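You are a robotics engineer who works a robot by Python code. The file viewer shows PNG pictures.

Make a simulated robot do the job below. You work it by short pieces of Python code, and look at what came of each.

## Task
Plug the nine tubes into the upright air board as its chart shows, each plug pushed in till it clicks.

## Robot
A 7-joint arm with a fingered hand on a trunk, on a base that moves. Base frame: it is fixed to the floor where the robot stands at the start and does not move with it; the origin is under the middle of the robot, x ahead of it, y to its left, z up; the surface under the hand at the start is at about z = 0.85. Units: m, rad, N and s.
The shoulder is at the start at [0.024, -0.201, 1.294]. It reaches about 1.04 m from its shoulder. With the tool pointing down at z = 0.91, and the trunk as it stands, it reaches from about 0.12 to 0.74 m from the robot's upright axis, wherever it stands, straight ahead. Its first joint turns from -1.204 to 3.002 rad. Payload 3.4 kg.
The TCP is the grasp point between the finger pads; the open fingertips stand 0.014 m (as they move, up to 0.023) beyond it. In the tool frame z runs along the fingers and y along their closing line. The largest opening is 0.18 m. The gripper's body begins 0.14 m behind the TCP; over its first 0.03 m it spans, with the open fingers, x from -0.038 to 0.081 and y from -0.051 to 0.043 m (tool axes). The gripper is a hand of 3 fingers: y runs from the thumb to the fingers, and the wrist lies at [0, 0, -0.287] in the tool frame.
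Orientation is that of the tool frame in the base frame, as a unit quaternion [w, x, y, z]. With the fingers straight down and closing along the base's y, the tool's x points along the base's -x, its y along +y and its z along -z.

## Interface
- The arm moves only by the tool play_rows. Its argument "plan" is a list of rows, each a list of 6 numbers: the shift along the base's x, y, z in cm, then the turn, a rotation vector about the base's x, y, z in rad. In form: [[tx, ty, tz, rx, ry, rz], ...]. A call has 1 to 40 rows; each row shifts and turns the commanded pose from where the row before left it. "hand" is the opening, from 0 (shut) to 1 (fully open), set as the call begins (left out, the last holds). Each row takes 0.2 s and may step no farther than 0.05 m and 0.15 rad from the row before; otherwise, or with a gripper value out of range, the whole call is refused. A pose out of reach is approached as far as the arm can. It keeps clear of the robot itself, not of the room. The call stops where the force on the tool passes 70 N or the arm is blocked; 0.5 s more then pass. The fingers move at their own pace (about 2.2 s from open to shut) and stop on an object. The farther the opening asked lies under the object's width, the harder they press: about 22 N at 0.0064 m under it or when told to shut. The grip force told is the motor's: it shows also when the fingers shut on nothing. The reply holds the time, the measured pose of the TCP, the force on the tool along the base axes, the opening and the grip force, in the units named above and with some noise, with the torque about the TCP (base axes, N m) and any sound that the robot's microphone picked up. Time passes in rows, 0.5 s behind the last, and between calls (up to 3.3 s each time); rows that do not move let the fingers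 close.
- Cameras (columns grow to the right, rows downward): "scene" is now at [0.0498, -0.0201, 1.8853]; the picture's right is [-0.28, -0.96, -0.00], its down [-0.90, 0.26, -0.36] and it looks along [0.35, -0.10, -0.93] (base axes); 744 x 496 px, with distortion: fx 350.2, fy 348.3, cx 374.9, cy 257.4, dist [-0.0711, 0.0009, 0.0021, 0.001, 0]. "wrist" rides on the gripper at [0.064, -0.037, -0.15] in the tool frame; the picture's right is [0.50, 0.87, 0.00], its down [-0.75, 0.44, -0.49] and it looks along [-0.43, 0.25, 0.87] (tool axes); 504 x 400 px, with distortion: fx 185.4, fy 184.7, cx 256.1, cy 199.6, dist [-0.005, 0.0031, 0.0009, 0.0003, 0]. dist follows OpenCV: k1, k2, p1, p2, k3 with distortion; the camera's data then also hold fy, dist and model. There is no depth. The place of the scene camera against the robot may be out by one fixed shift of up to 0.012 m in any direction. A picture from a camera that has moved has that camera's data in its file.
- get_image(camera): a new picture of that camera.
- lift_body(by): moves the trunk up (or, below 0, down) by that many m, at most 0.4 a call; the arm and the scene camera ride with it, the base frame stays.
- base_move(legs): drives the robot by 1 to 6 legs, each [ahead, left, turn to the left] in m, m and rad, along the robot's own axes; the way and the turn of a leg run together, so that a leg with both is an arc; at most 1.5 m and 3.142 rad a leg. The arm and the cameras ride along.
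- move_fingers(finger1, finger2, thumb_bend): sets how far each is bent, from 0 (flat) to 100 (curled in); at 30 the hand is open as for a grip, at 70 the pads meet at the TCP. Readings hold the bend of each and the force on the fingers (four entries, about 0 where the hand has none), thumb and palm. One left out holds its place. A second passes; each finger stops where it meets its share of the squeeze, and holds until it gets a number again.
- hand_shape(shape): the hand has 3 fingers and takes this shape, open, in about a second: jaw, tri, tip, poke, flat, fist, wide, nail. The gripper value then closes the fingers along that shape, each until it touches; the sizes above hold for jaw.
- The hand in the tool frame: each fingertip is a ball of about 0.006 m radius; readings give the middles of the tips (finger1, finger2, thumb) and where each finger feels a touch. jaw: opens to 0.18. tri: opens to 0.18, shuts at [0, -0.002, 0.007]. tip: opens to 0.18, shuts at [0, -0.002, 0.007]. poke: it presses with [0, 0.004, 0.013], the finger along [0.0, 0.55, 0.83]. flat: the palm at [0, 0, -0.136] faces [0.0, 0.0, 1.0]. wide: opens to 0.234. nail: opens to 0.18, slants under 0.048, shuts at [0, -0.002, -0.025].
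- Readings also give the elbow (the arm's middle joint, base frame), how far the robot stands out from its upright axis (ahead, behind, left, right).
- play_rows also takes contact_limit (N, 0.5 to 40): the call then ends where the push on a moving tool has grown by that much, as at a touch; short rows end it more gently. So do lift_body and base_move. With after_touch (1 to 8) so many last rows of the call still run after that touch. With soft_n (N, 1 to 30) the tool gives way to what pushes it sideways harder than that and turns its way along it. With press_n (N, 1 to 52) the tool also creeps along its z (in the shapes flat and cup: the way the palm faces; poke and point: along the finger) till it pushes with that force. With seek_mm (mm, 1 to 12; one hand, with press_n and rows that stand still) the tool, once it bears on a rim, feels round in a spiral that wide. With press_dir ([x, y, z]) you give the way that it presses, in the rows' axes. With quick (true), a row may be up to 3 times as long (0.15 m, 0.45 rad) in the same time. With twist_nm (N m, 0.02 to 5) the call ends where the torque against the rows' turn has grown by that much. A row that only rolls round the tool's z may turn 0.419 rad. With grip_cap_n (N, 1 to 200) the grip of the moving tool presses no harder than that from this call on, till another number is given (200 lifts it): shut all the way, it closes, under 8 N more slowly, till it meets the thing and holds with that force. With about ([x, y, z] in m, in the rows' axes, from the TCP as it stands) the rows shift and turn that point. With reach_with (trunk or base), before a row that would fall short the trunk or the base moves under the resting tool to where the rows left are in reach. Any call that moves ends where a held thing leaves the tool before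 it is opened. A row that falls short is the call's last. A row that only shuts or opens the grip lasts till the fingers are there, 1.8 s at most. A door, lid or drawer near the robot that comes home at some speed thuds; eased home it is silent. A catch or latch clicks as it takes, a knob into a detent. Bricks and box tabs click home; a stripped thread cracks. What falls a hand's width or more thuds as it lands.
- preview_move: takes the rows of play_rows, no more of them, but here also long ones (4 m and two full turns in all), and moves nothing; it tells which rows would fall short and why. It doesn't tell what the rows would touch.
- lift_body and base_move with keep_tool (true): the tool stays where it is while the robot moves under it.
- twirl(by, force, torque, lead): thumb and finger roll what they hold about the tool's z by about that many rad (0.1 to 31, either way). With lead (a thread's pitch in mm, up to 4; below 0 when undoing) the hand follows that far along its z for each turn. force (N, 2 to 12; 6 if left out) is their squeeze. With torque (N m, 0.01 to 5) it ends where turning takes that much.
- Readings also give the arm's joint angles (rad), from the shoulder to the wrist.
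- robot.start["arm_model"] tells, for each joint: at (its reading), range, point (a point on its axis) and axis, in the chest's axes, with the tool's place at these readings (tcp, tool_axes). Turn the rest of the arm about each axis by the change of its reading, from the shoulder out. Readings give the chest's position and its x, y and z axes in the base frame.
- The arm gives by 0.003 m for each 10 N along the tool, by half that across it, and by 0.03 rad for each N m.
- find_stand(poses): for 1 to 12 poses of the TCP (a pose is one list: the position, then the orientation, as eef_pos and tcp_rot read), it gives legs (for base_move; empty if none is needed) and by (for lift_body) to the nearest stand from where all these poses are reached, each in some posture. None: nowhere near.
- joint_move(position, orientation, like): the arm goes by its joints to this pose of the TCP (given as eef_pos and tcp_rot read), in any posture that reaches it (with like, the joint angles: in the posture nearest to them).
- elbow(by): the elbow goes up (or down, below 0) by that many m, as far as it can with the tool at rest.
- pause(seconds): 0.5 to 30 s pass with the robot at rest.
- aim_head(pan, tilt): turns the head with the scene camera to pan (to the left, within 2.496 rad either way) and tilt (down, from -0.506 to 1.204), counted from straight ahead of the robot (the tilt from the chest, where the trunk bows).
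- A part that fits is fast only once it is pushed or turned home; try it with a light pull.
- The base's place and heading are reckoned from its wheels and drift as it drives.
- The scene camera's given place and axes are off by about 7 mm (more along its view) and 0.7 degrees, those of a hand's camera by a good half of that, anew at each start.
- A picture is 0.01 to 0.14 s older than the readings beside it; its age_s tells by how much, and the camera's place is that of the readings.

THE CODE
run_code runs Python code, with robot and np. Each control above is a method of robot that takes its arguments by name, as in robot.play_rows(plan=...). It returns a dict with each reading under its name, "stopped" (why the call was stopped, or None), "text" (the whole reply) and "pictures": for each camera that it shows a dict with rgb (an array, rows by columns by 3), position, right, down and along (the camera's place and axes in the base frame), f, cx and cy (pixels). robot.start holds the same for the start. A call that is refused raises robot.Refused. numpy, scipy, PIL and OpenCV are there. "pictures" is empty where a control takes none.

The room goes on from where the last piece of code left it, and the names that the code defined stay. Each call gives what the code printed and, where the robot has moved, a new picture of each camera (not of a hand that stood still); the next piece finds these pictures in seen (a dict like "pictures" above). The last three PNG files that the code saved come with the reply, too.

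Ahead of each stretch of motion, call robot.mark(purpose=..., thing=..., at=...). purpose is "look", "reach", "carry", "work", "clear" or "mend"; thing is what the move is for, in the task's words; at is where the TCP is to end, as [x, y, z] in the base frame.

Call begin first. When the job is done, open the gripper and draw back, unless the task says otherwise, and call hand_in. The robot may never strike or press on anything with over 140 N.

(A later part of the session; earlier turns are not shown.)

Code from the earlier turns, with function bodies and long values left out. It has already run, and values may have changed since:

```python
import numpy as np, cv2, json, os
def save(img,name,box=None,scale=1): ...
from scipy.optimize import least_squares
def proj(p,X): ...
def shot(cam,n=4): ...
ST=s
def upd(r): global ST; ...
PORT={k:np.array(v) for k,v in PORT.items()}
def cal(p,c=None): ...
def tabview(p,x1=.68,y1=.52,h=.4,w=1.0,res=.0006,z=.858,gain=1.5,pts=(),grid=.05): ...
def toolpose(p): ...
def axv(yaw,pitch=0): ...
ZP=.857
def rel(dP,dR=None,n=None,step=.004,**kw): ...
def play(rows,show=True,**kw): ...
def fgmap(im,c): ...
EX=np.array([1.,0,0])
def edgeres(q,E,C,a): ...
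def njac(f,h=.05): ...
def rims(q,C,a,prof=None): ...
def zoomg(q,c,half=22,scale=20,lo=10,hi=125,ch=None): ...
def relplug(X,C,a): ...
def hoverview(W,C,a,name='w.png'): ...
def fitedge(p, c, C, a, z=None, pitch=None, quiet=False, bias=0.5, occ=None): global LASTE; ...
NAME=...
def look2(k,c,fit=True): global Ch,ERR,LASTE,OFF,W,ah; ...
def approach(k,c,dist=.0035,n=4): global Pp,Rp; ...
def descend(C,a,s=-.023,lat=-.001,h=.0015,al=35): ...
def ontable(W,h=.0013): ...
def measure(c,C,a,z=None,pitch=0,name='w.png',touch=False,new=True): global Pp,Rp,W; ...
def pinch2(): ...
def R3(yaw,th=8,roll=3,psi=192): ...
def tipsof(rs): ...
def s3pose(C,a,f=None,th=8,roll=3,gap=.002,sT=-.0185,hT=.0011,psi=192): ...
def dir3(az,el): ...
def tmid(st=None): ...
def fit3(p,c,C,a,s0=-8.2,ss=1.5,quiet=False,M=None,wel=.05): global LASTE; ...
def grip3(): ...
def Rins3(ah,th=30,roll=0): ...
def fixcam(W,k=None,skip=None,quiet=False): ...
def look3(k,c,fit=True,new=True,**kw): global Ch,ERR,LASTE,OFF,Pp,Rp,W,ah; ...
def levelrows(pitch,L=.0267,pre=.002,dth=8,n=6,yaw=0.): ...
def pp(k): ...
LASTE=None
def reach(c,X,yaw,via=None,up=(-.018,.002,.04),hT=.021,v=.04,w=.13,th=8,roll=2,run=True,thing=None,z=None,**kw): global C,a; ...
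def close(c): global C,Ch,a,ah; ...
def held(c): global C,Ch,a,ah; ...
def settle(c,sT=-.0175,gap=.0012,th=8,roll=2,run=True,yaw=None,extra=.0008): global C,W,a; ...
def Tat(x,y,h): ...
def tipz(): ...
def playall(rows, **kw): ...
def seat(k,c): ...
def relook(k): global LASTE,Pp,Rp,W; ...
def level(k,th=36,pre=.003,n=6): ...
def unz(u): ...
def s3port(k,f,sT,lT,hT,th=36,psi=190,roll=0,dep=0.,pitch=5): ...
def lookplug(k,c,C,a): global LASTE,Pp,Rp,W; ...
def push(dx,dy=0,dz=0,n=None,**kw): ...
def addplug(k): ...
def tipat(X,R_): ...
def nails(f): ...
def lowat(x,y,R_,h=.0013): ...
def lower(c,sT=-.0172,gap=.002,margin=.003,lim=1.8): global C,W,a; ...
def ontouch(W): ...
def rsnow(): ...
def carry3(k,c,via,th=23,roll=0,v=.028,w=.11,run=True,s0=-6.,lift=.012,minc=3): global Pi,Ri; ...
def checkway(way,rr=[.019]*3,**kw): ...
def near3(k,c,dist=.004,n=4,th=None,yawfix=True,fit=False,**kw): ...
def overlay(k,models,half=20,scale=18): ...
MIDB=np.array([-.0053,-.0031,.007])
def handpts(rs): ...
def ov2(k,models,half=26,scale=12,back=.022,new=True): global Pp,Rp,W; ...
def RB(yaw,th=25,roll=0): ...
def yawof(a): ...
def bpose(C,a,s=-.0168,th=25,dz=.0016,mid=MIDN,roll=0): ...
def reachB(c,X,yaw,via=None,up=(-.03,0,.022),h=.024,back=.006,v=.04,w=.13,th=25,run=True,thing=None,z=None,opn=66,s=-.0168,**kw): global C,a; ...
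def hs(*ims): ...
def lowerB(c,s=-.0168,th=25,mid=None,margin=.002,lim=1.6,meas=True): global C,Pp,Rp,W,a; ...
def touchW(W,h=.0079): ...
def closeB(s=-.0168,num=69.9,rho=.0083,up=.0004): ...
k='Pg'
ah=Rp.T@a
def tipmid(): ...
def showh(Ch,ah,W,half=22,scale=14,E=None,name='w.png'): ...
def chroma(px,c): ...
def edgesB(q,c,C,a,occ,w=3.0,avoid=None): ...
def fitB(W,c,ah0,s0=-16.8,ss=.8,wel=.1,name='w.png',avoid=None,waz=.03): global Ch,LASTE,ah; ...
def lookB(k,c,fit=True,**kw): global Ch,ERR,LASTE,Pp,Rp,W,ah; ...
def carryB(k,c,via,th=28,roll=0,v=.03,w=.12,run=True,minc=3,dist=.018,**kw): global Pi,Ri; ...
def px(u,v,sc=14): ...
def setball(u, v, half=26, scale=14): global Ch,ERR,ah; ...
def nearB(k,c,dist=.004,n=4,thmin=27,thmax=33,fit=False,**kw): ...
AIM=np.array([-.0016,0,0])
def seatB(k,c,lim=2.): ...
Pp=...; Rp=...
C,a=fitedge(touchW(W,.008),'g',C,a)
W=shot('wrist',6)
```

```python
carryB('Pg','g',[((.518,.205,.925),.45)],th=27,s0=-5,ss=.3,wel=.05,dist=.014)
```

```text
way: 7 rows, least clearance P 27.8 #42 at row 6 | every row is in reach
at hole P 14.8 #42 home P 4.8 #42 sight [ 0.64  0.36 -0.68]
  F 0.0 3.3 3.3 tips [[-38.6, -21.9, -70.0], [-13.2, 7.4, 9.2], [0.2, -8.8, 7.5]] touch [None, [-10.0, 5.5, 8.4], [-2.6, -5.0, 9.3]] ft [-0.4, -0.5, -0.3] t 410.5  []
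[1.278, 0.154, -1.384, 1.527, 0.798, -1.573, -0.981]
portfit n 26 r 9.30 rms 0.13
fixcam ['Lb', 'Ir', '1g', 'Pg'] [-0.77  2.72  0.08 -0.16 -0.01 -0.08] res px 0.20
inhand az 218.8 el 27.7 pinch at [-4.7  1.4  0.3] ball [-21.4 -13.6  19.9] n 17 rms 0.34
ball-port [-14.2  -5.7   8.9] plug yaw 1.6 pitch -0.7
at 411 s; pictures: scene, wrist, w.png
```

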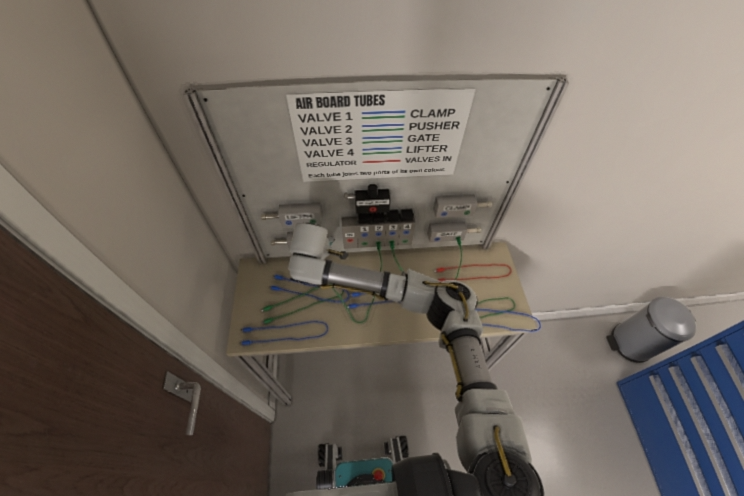

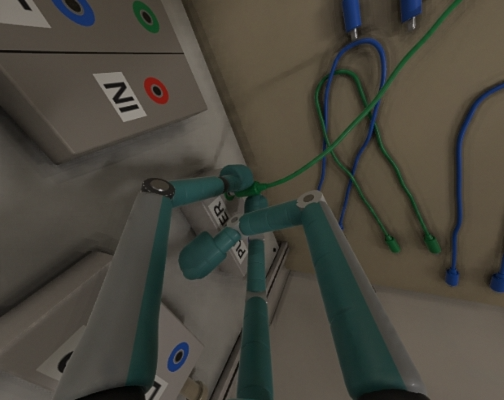

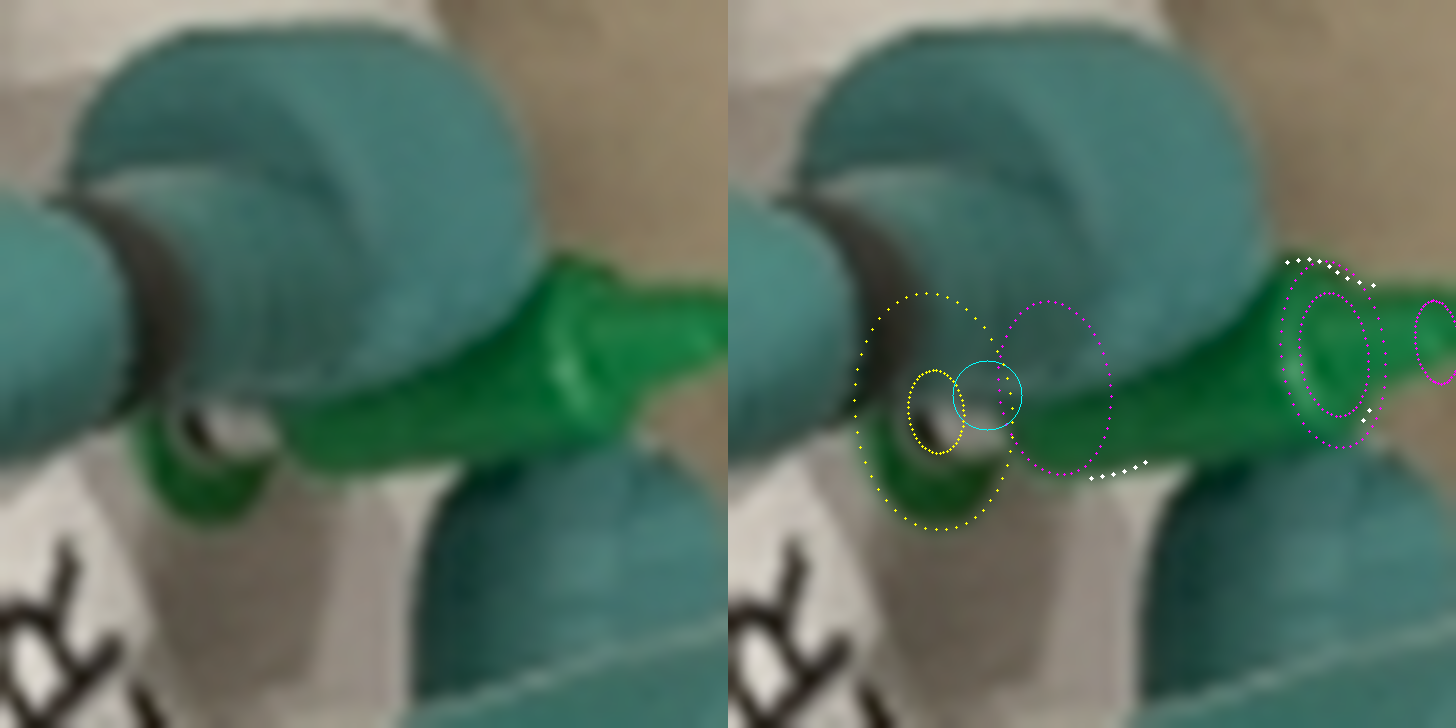

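```python
setball(244,408)
nearB(k,'g',thmin=24,thmax=31,n=3)
```

```text
setball: shift [-1.2 -0.6 -0.5] ball-port [-13.3  -5.4  10. ] yaw 2.2 pitch 1.7
move [ 9.2  5.3 -6.3] tilt 25.3 clear 5 mm in P 12.3 #21
  F 0.1 3.3 3.4 tips [[-38.6, -21.9, -70.0], [-13.2, 7.4, 9.2], [0.2, -8.8, 7.5]] touch [None, [-9.4, 5.4, 9.1], [-1.7, -5.0, 8.7]] ft [0.0, 0.1, -0.2] t 411.6  []
portfit n 28 r 9.34 rms 0.32
fixcam ['Lb', 'Ir', 'Pg'] [-1.47  2.04  0.77 -0.02 -0.05 -0.03] res px 0.23
ball-port [-3.1 -1.3  1.9] plug yaw 0.0 pitch 0.0
at 412 s; pictures: scene, wrist, w.png
```

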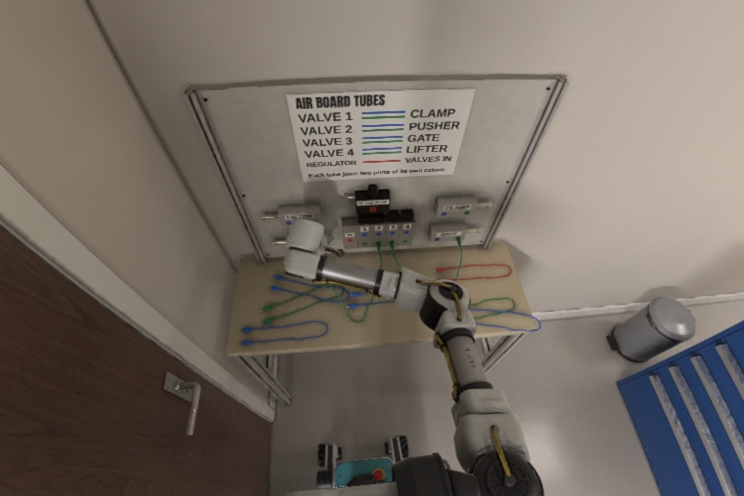

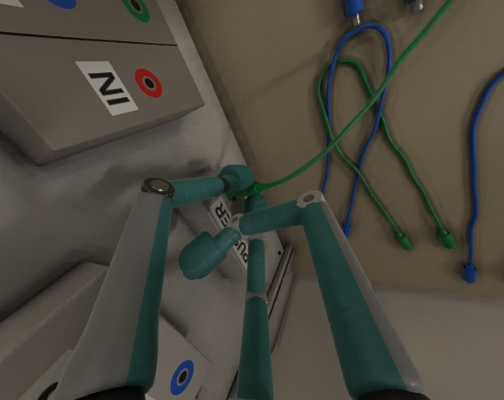

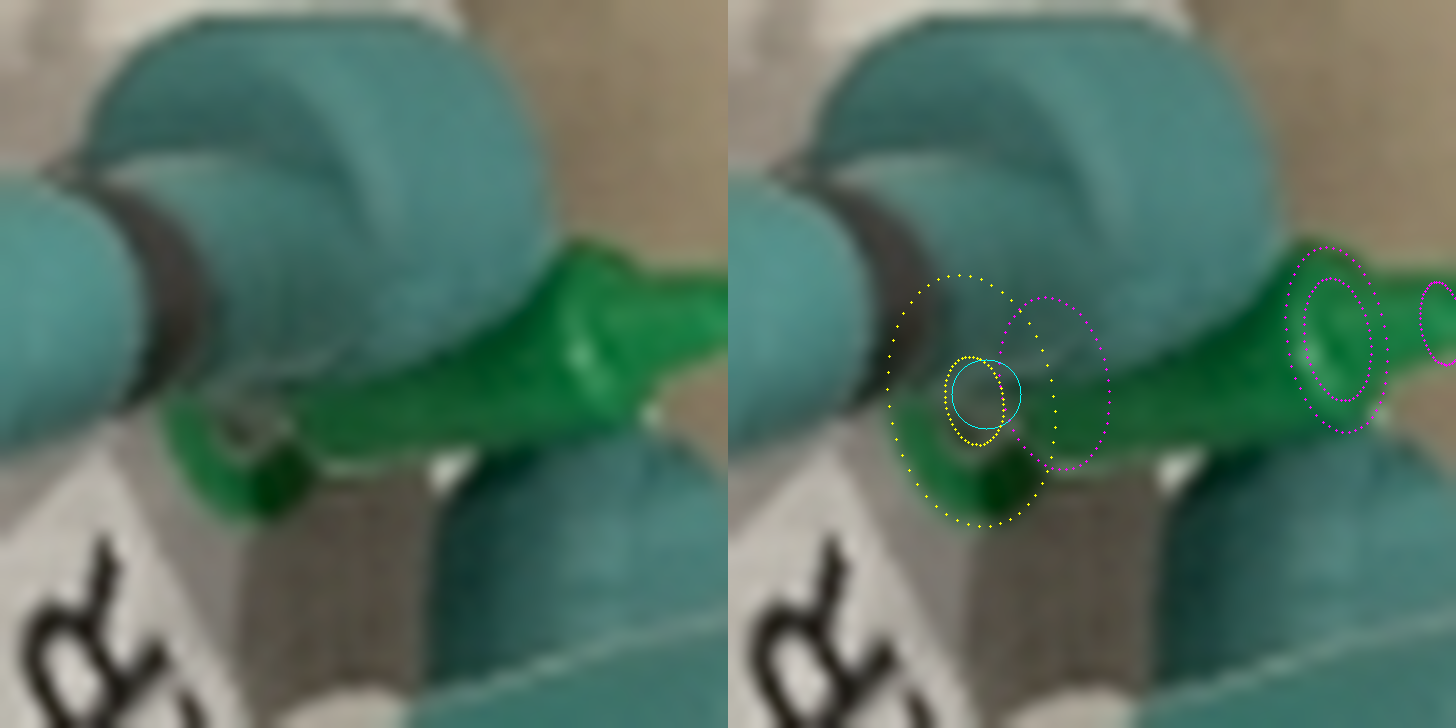

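```python
seatB(k,'g',lim=2.)
```

```text
seat [-0.1  0.5 -0.2]
  F 0.0 3.6 3.6 tips [[-38.6, -21.9, -70.0], [-12.9, 8.8, 8.5], [-0.3, -7.7, 6.6]] touch [None, [-10.2, 4.8, 8.8], [-2.6, -5.4, 9.1]] ft [-0.6, -0.1, 0.1] t 414.4 stopped in row 10: the force on the tool changed by as much as was asked; the commanded pose now lies on the row's line, as far along as the tool got []
portfit n 26 r 9.32 rms 0.35
fixcam ['Lb', 'Ir', 'Pg'] [-0.75  1.18  0.39 -0.04  0.04 -0.08] res px 0.18
ball-port [ 0.9  0.7 -0.1] plug yaw -0.1 pitch -0.0
at 414 s; pictures: scene, wrist, w.png
```

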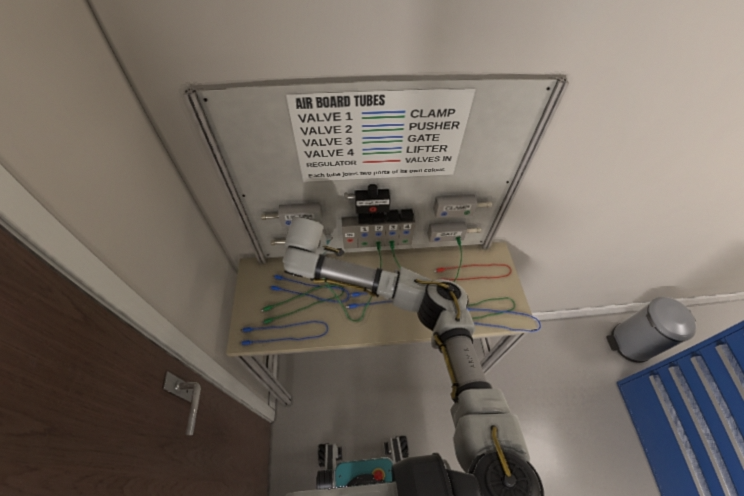

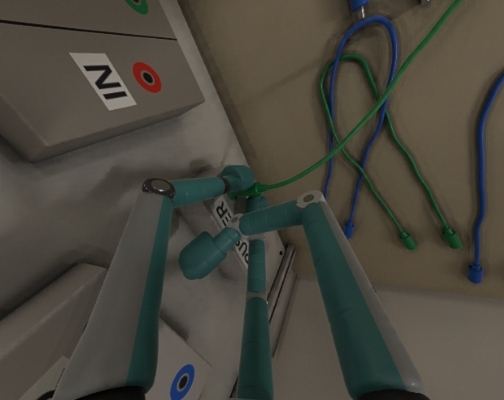

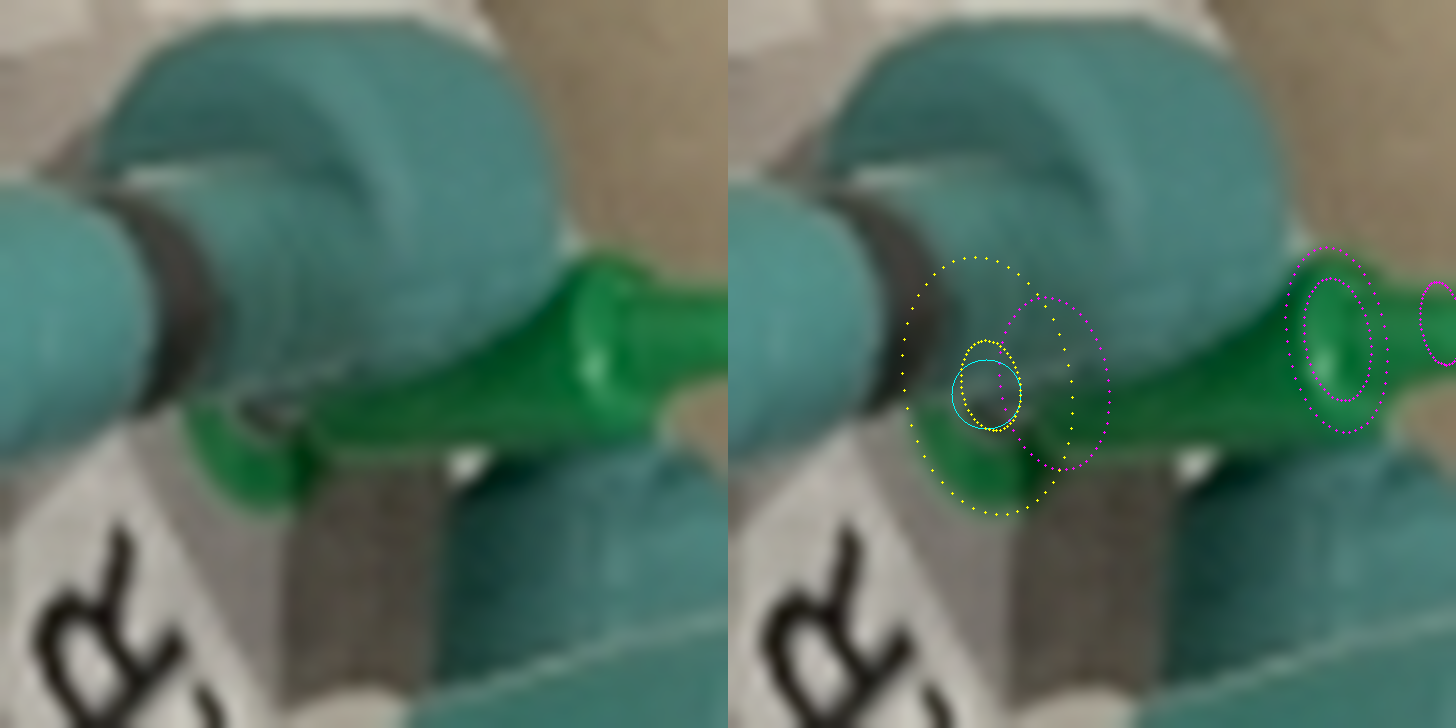

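```python
h=push(.005,-.0005,0,n=4,grip_cap_n=9);print(ST['bend'])
lookB(k,'g',fit=False)
```

```text
F 0.1 4.7 4.5 tips [[-38.6, -21.9, -70.0], [-14.4, 10.7, 9.2], [0.0, -4.2, 6.2]] touch [None, [-10.5, 8.9, 8.7], [-1.4, -0.5, 8.9]] ft [-3.47, 0.29, -0.73] t 415.6  []
[100.0, 65.0, 71.0]
portfit n 18 r 9.30 rms 0.22
fixcam ['Lb', 'Ir', 'Pg'] [-1.34  2.85  0.38 -0.06  0.13 -0.05] res px 0.26
ball-port [4.  0.7 0.3] plug yaw 0.0 pitch -0.3
at 416 s; pictures: scene, wrist, w.png
```

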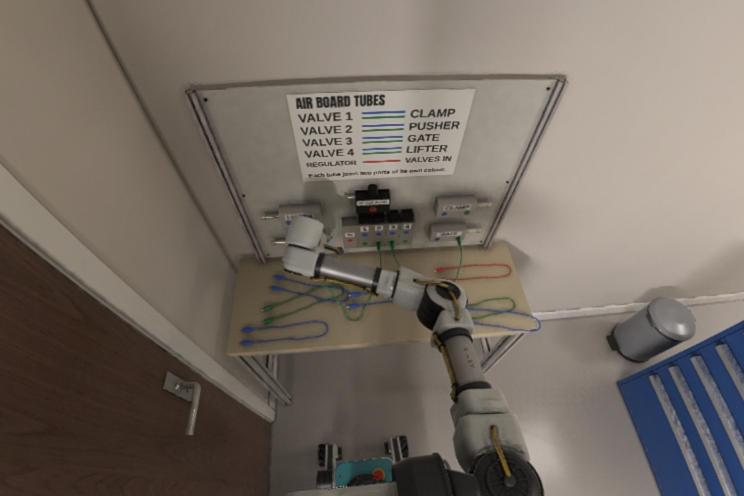

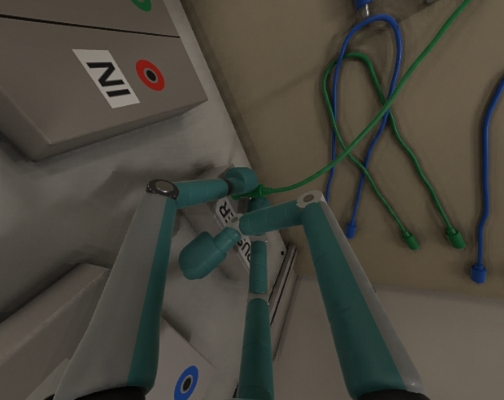

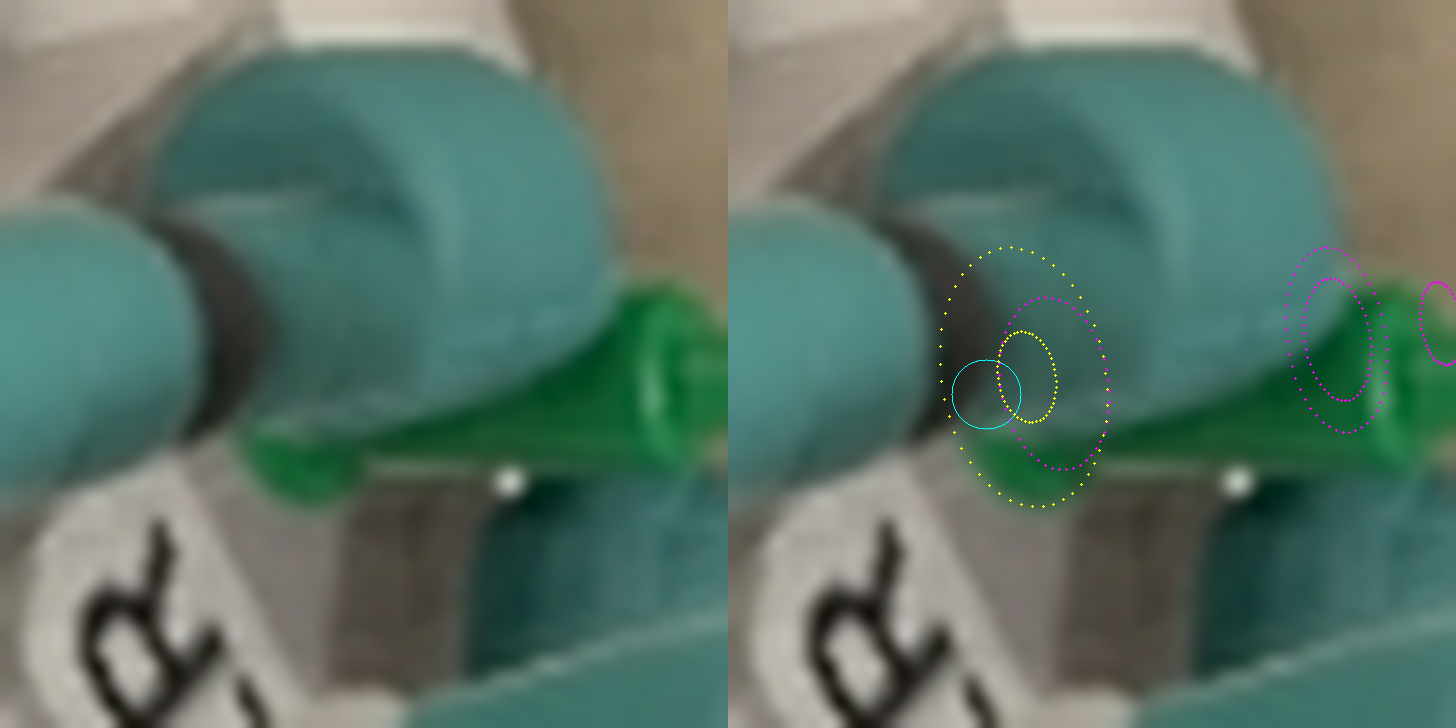

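```python
def inport(k,c,u0=(1.5,0,0),new=True,pinch=True,half=26,scale=12):
    # fit depth, yaw and pitch of a plug whose nose is in the port
    global W,Pp,Rp,LASTE,UP
    if new: W=fixcam(shot('wrist',6),k,quiet=True)
    Pp,Rp=toolpose(W);q=cal(W);occ=~fgmap(q['rgb'],c)[1];u=np.array(u0,float);u0=u.copy()
    M=None if (tmid() is None or not pinch) else Pp+Rp@tmid()
    def un(u): aa=axv(u[1],u[2]);return PORT[k]+[u[0]/1e3,0,0]-.0195*aa,aa
    ring=rims(q,PORT[k],EX,[(0,10.6)])[0];E=np.zeros((0,3))
    for it in range(3):
        E=edgesB(q,c,*un(u),occ,w=4 if it==0 else 2.5)
        if len(E): E=E[np.array([cv2.pointPolygonTest(ring.astype(np.float32),(float(e[1]),float(e[2])),False)<0 for e in E])]
        def fu(u):
            C,a=un(u);r=[(u-u0)*[.25,.03,.03]]
            if len(E): r.append(edgeres(q,E,C,a)*.8)
            if M is not None: m=relplug2(M,C,a);r.append(m[1:]*.8)
            return np.concatenate(r)
        u=least_squares(fu,u,loss='soft_l1',f_scale=.5,jac=njac(fu)).x
    C,a=un(u);f=np.array(ST['fingertips']);UP=u
    print('in port: dep %.1f yaw %.1f pitch %.1f'%tuple(u),'n',len(E),'tips rel',relplug(Pp+f[1:]@Rp.T,C,a).tolist(),'' if M is None else 'pinch %s'%relplug(M,C,a).tolist())
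    im,fz=zoomg(q,proj(q,C),half,scale,5,130);im2=im.copy()
    for rg in rims(q,C,a,[(12.,6.2),(-11.5,6.2),(-11.5,4.1),(-19.5,2.7)]):
        for pt in fz(rg): cv2.circle(im2,(int(round(pt[0])),int(round(pt[1]))),1,(255,0,255),-1)
    for rg in rims(q,PORT[k],EX,[(0,9.4)]):
        for pt in fz(rg): cv2.circle(im2,(int(round(pt[0])),int(round(pt[1]))),1,(255,255,0),-1)
    for pt in (fz(E[:,1:]) if len(E) else []): cv2.circle(im2,(int(round(pt[0])),int(round(pt[1]))),2,(255,255,255),-1)
    save(np.hstack([im,im2]),'w.png');return C,a
def relplug2(X,C,a):
    l=np.cross([0,0,1],a);l/=np.linalg.norm(l);return (X-C)@np.array([a,l,np.cross(a,l)]).T*1e3
C,a=inport(k,'g',(1.5,-7,0))
```

```text
in port: dep 1.0 yaw -10.0 pitch 2.1 n 20 tips rel [[-3.9, 11.4, 0.9], [-3.4, -9.4, 3.1]] pinch [-4.6, 0.8, 0.4]
at 416 s; pictures: w.png
```

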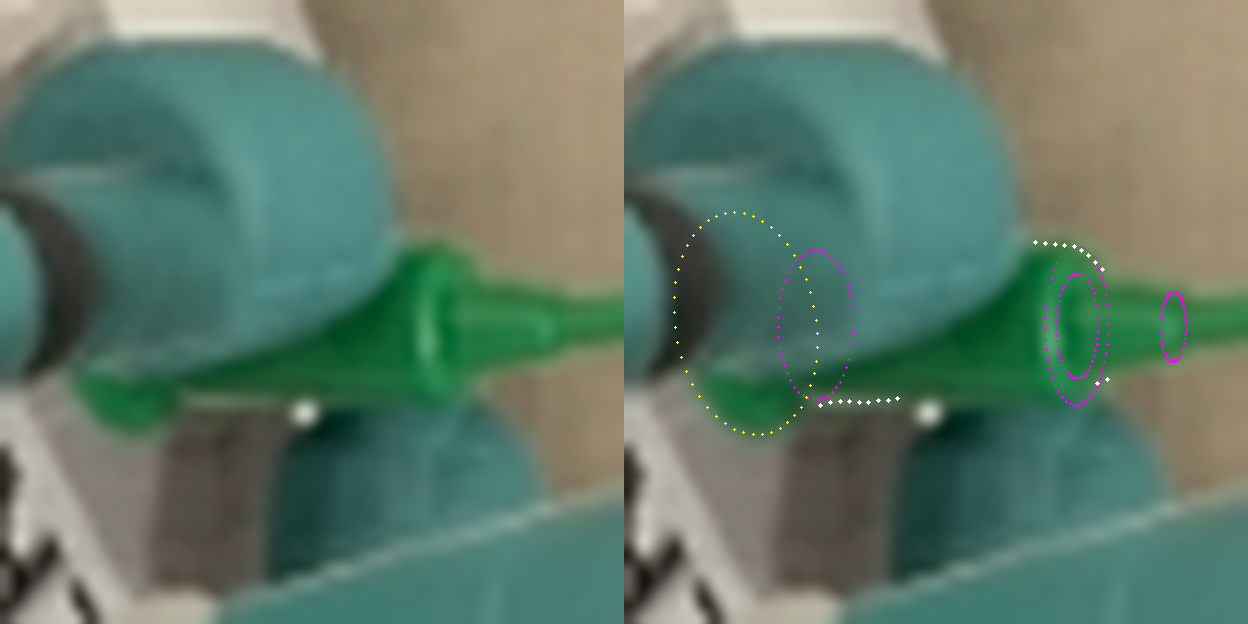

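```python
playall([[0,-.12,-.2,0,0,0],[0,-.28,-.13,0,0,0]]+[[0]*6]*2);grip3()
C,a=inport(k,'g',(1.,0,9))
```

```text
F 0.1 4.7 3.5 tips [[-38.6, -21.9, -70.0], [-12.5, 11.5, 9.1], [0.0, -4.2, 6.2]] touch [None, [-9.9, 9.6, 8.7], [-2.4, -1.3, 8.5]] ft [-3.4, 0.93, 0.34] t 416.7  []
in port: dep 1.2 yaw -2.2 pitch 10.1 n 18 tips rel [[-4.0, 10.5, -0.1], [-4.1, -9.5, 2.8]] pinch [-4.2, 0.8, 0.3]
at 417 s; pictures: scene, wrist, w.png
```

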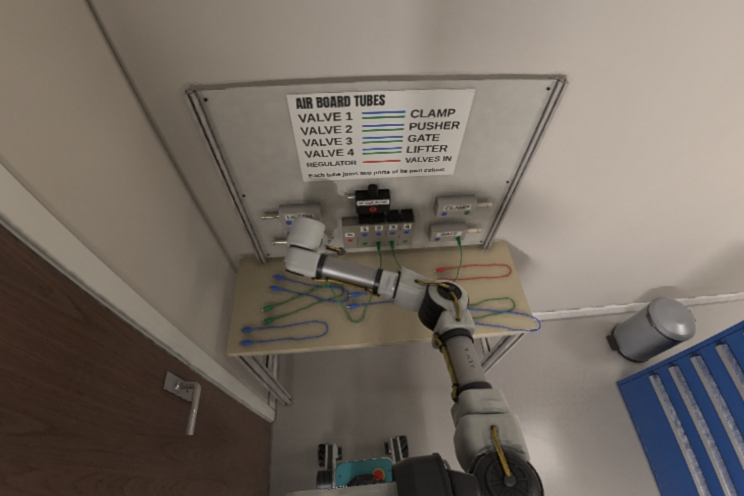

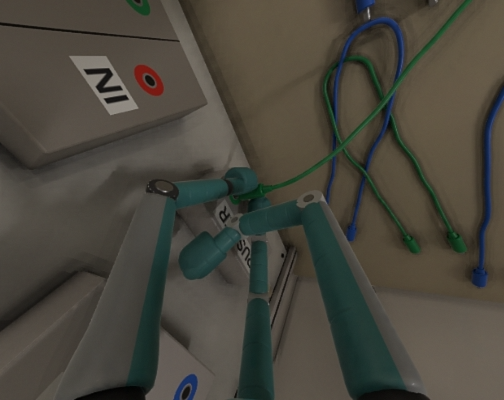

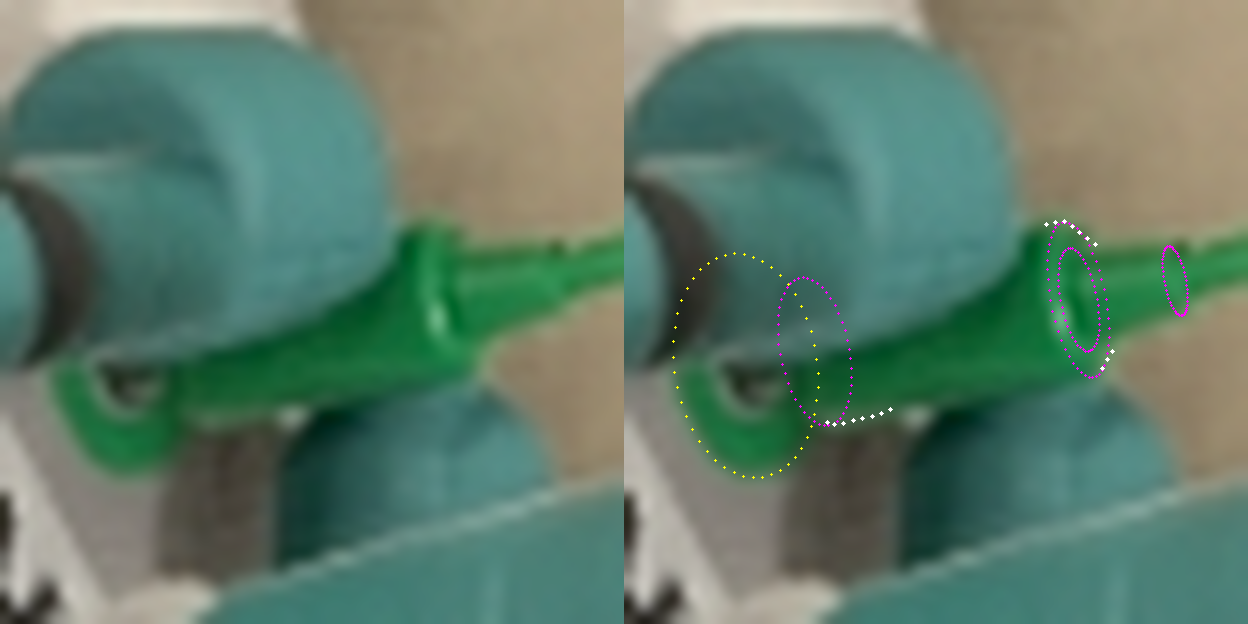

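```python
h=push(-.007,0,-.0022,n=4,grip_cap_n=3.5);print(ST['bend'])
C,a=inport(k,'g',UP)
```

```text
F 0.1 1.9 1.9 tips [[-38.6, -21.9, -70.0], [-12.8, 8.5, 8.6], [0.0, -9.2, 8.2]] touch [None, [-10.5, 4.7, 9.1], [-1.7, -5.2, 9.0]] ft [-0.43, -0.01, 0.15] t 417.9  []
[100.0, 66.0, 70.0]
in port: dep 6.0 yaw 8.9 pitch 9.3 n 10 tips rel [[-11.5, 13.0, 0.2], [-14.1, -8.6, 1.7]] pinch [-12.9, 2.1, 0.3]
at 418 s; pictures: scene, wrist, w.png
```

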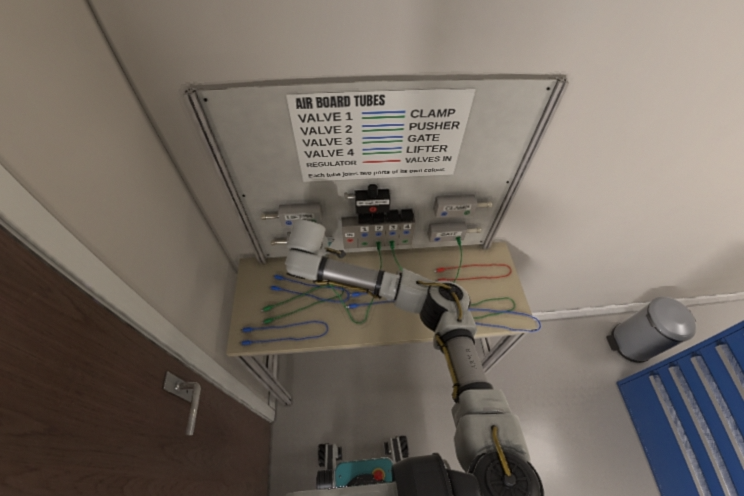

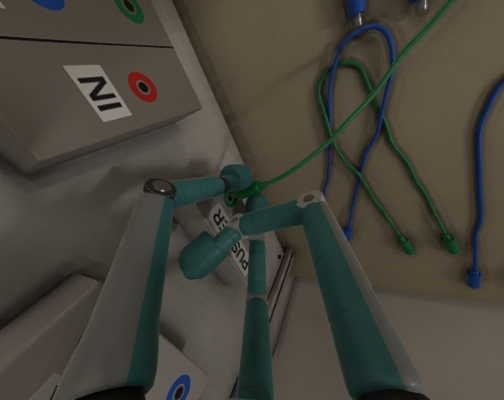

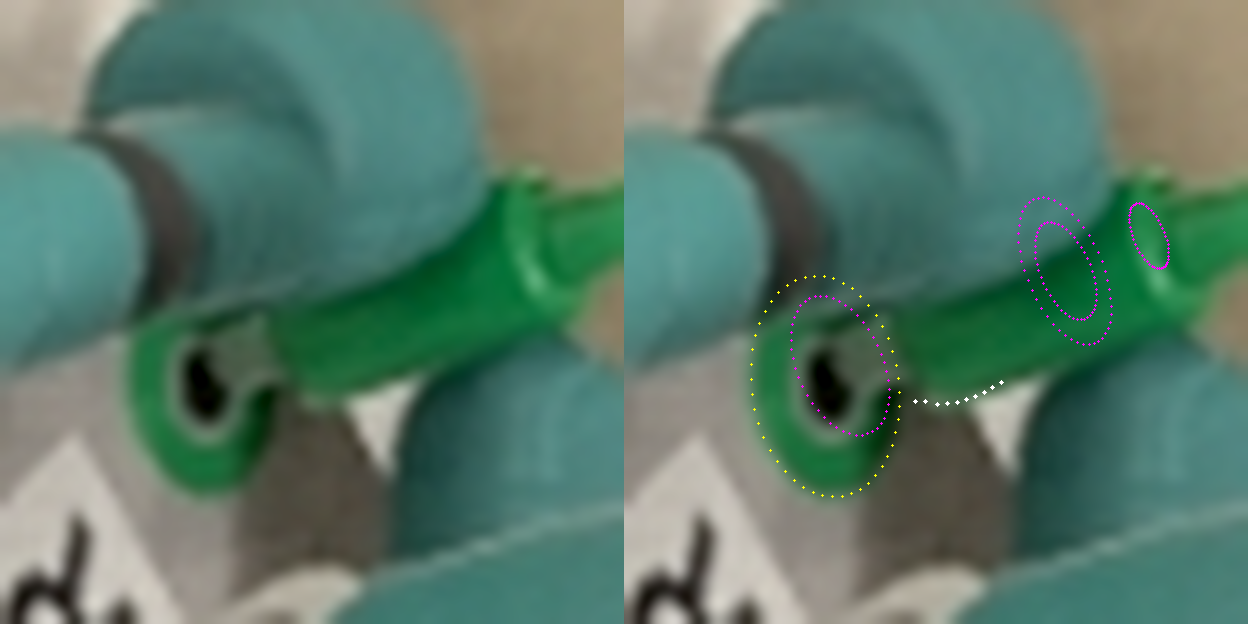

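```python
ah=dir3(217,15);lookB(k,'g',s0=-4.5,ss=.4,wel=.03)
```

```text
portfit n 36 r 9.37 rms 0.26
fixcam ['Ir', 'Pg'] [ 0.01  1.36  1.21  0.1  -0.07  0.09] res px 0.01
inhand az 215.1 el 15.4 pinch at [-4.   0.8  0.2] ball [-23.3 -13.3  15.2] n 17 rms 0.21
ball-port [-3.7 -2.5 -1.4] plug yaw 3.1 pitch 9.8
at 418 s; pictures: w.png
```

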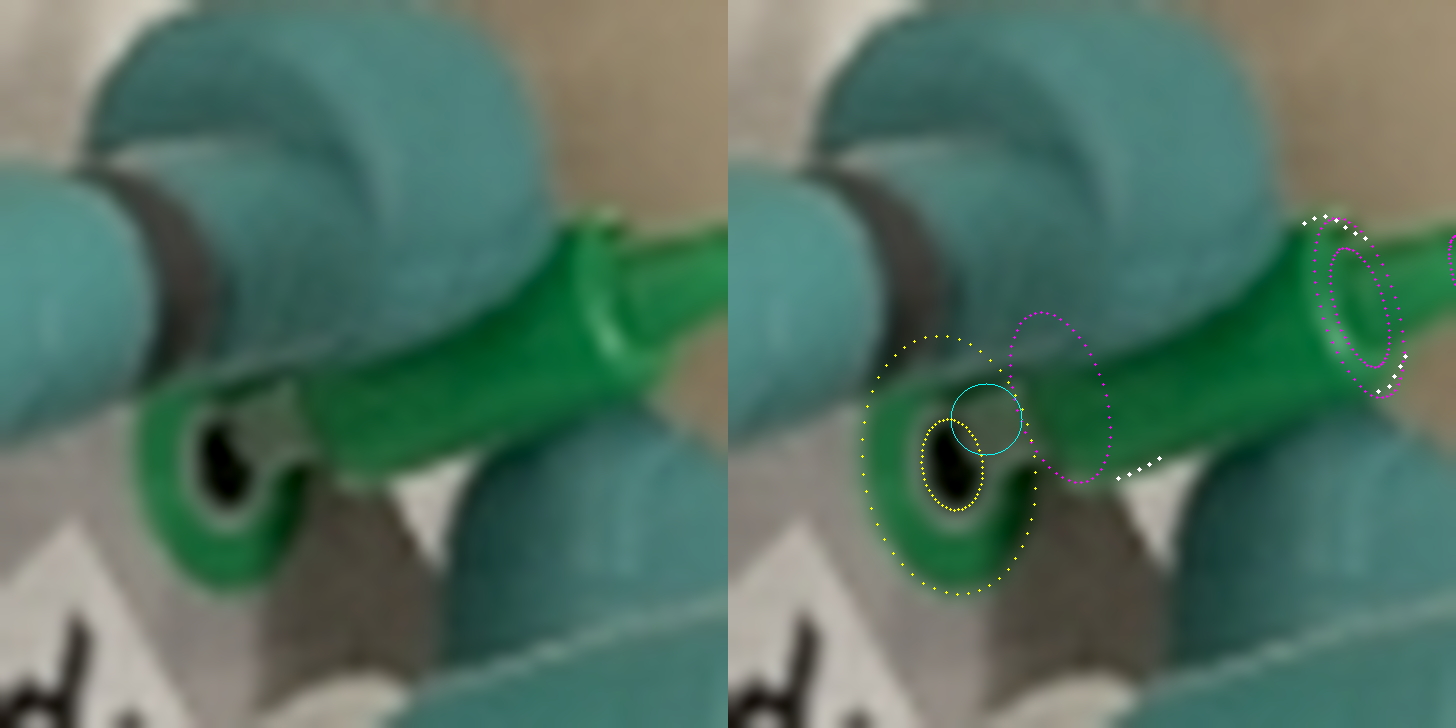

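```python
setball(260,427)
dP=AIM+[-.0006,0,0]-ERR
playall(rel(dP,n=2)+rel([.0045,0,.0005],n=3)+[[0]*6]*2,grip_cap_n=6);grip3()
C,a=inport(k,'g',(1.,3,10))
```

```text
setball: shift [-0.4  0.4 -0.2] ball-port [-3.7 -2.  -1.2] yaw 4.3 pitch 10.3
  F 0.0 4.2 3.9 tips [[-38.6, -21.9, -70.0], [-12.3, 10.8, 8.6], [0.0, -4.5, 6.5]] touch [None, [-9.5, 7.9, 9.1], [-2.6, -2.0, 7.9]] ft [-2.29, 0.34, -0.78] t 419.4  []
in port: dep 0.4 yaw -1.5 pitch 11.2 n 20 tips rel [[-3.8, 10.9, 0.5], [-4.0, -8.7, 2.6]] pinch [-3.6, 0.9, 0.6]
at 419 s; pictures: scene, wrist, w.png
```

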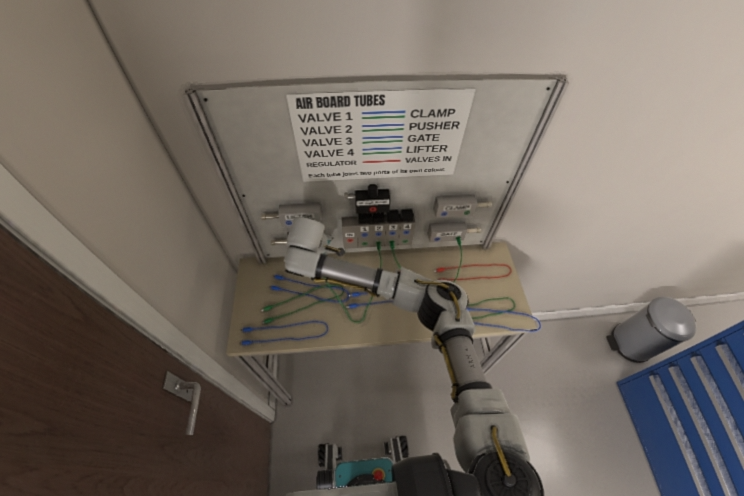

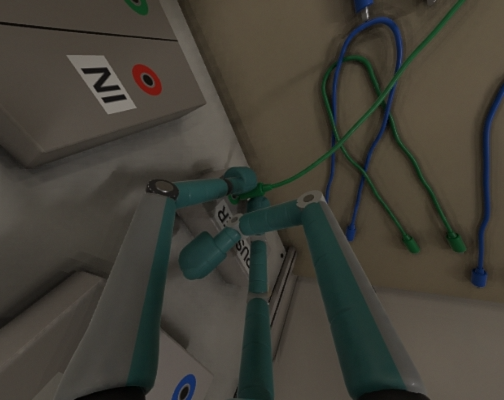

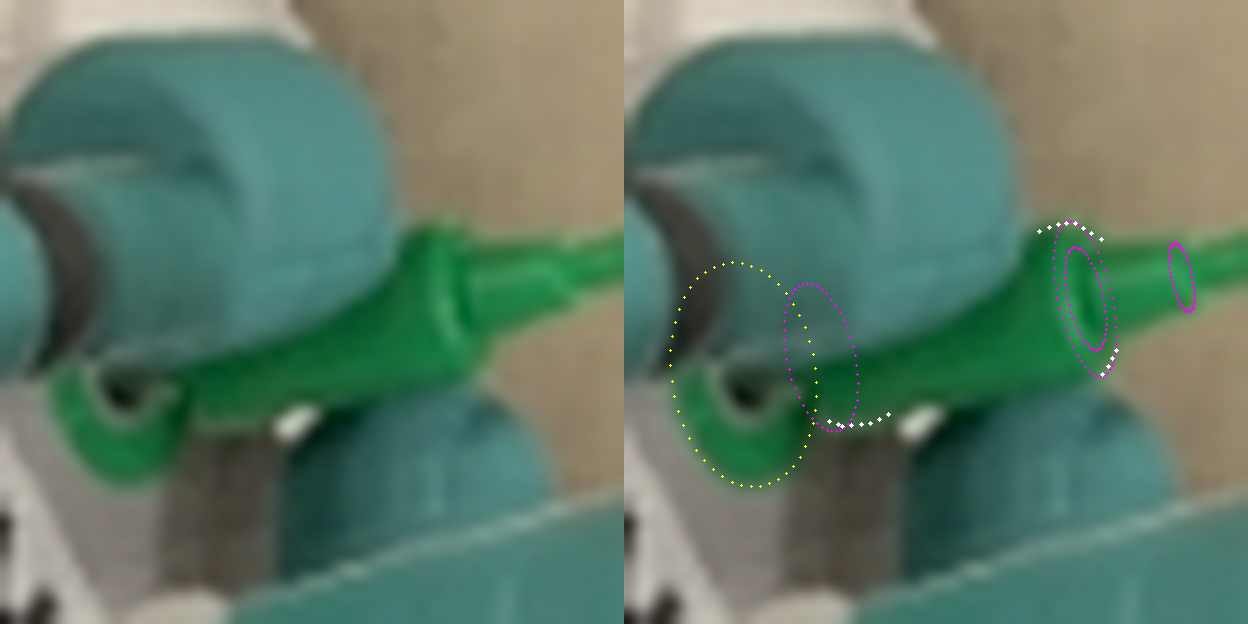

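```python
playall(rel([.0003,0,.0046],n=3)+[[0]*6]*2,grip_cap_n=18);grip3();print(ST['bend'])
C,a=inport(k,'g',(1.,0,0))
```

```text
F 0.1 3.4 3.1 tips [[-38.6, -21.9, -70.0], [-10.8, 9.7, 7.9], [0.0, -8.5, 8.9]] touch [None, [-8.9, 6.0, 9.2], [-1.5, -5.2, 8.5]] ft [-1.56, 0.19, -0.62] t 420.5  []
[100.0, 66.0, 70.0]
in port: dep -0.2 yaw 6.8 pitch 0.5 n 20 tips rel [[-0.9, 12.2, 0.6], [-0.5, -9.0, 1.2]] pinch [-0.6, 1.3, 0.5]
at 421 s; pictures: scene, wrist, w.png
```

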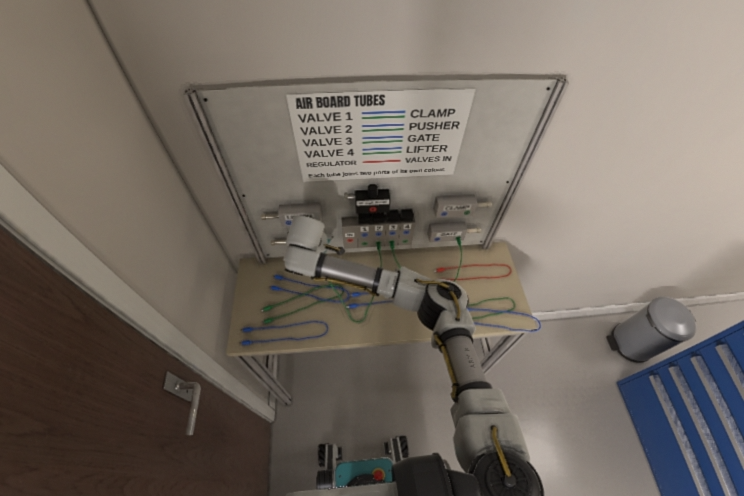

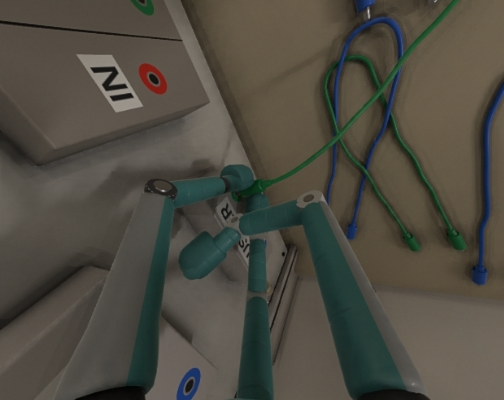

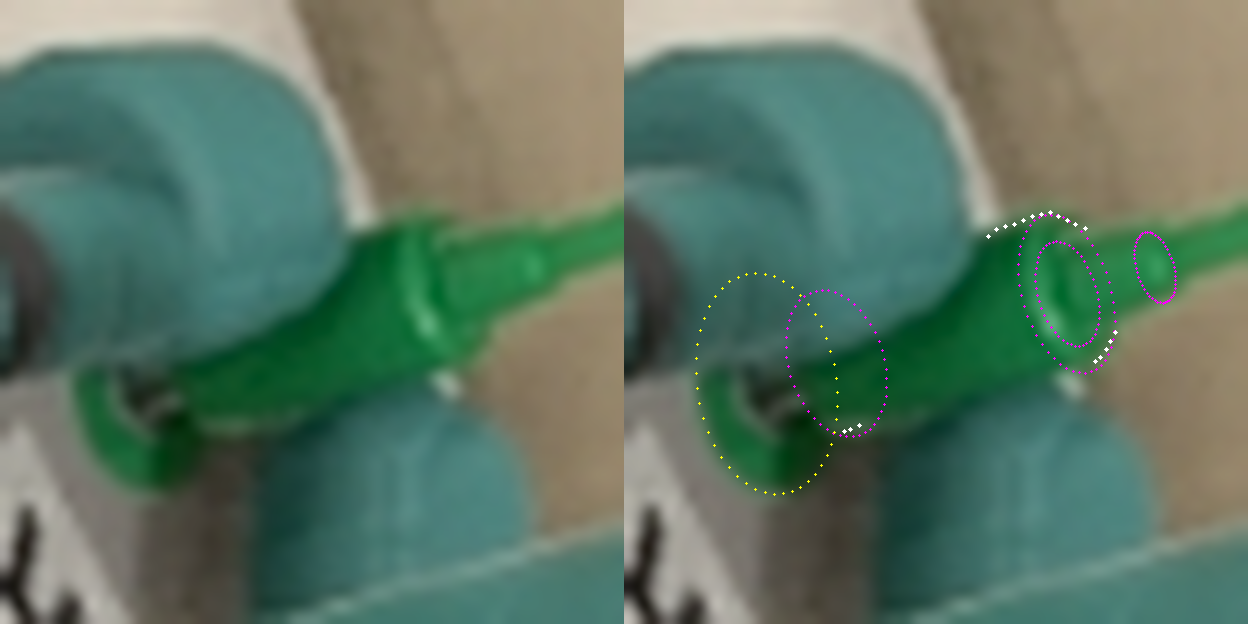

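```python
upd(robot.move_fingers(finger2=68.2,thumb_bend=70));grip3();print(ST['bend'])
C,a=inport(k,'g',UP)
```

```text
F 0.0 0.1 0.0 tips [[-38.6, -21.9, -70.0], [-9.0, -4.7, 5.2], [-0.1, 3.3, 4.1]] touch [None, None, None] ft [-0.73, 0.13, -0.34] t 421.6  ['heard: thud']
[100.0, 71.0, 73.0]
in port: dep -0.2 yaw 6.8 pitch 0.5 n 0 tips rel [[3.3, -0.9, 6.9], [-7.8, 1.2, 2.9]]
at 422 s; pictures: scene, wrist, w.png
```

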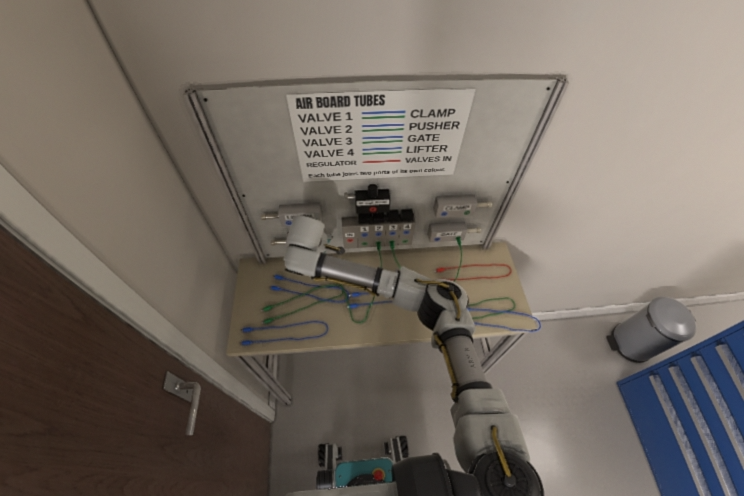

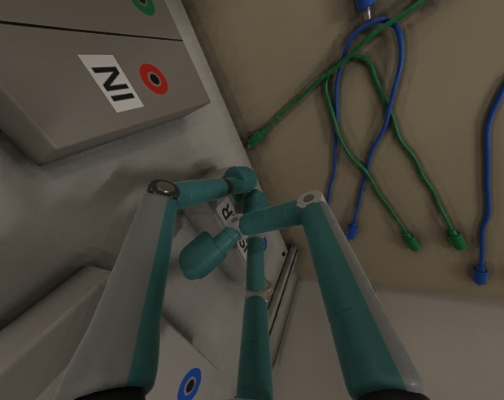

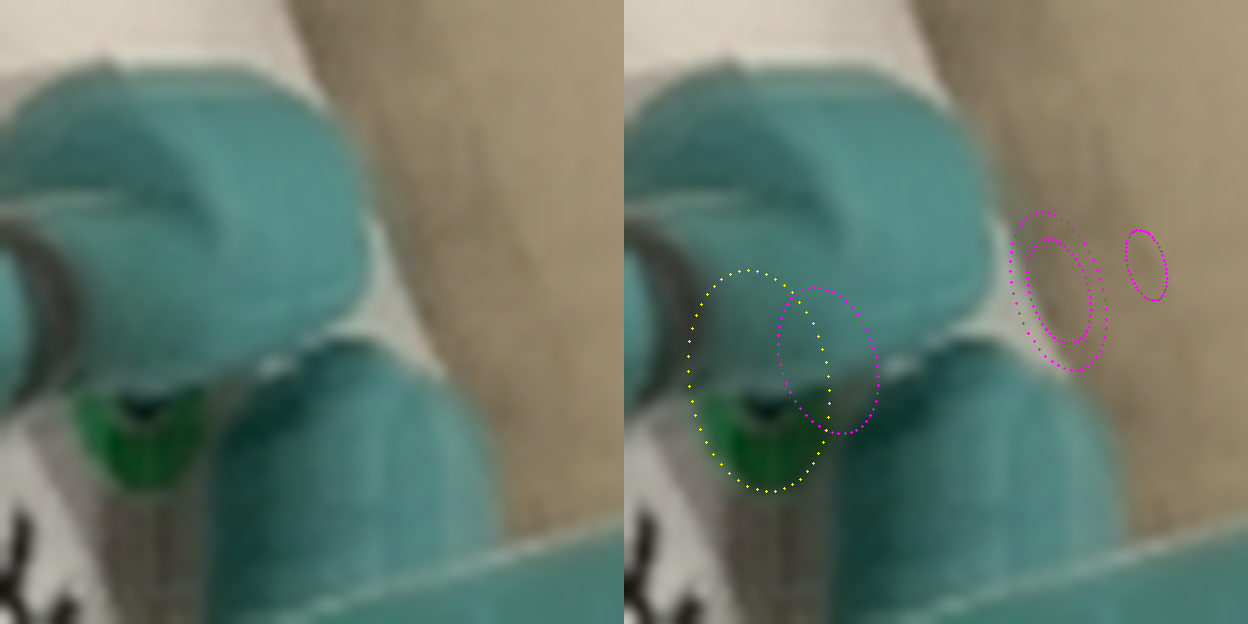

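```python
W=fixcam(shot('wrist',6),'Pg',quiet=True);Pp,Rp=toolpose(W)
save(tabview(cal(W),x1=.65,y1=.30,h=.2,w=.24,res=.00025,z=ZP,grid=.02,gain=1.8),'w.png')
upd(robot.play_rows(plan=[[0]*6]));grip3();print(ST['bend'])
```

```text
F 0.0 0.1 0.0 tips [[-38.6, -21.9, -70.0], [-9.5, 6.1, 7.6], [-1.0, -5.7, 6.4]] touch [None, None, None] ft [-0.14, 0.11, 0.12] t 422.2  []
[100.0, 68.0, 70.0]
at 422 s; pictures: scene, wrist, w.png
```

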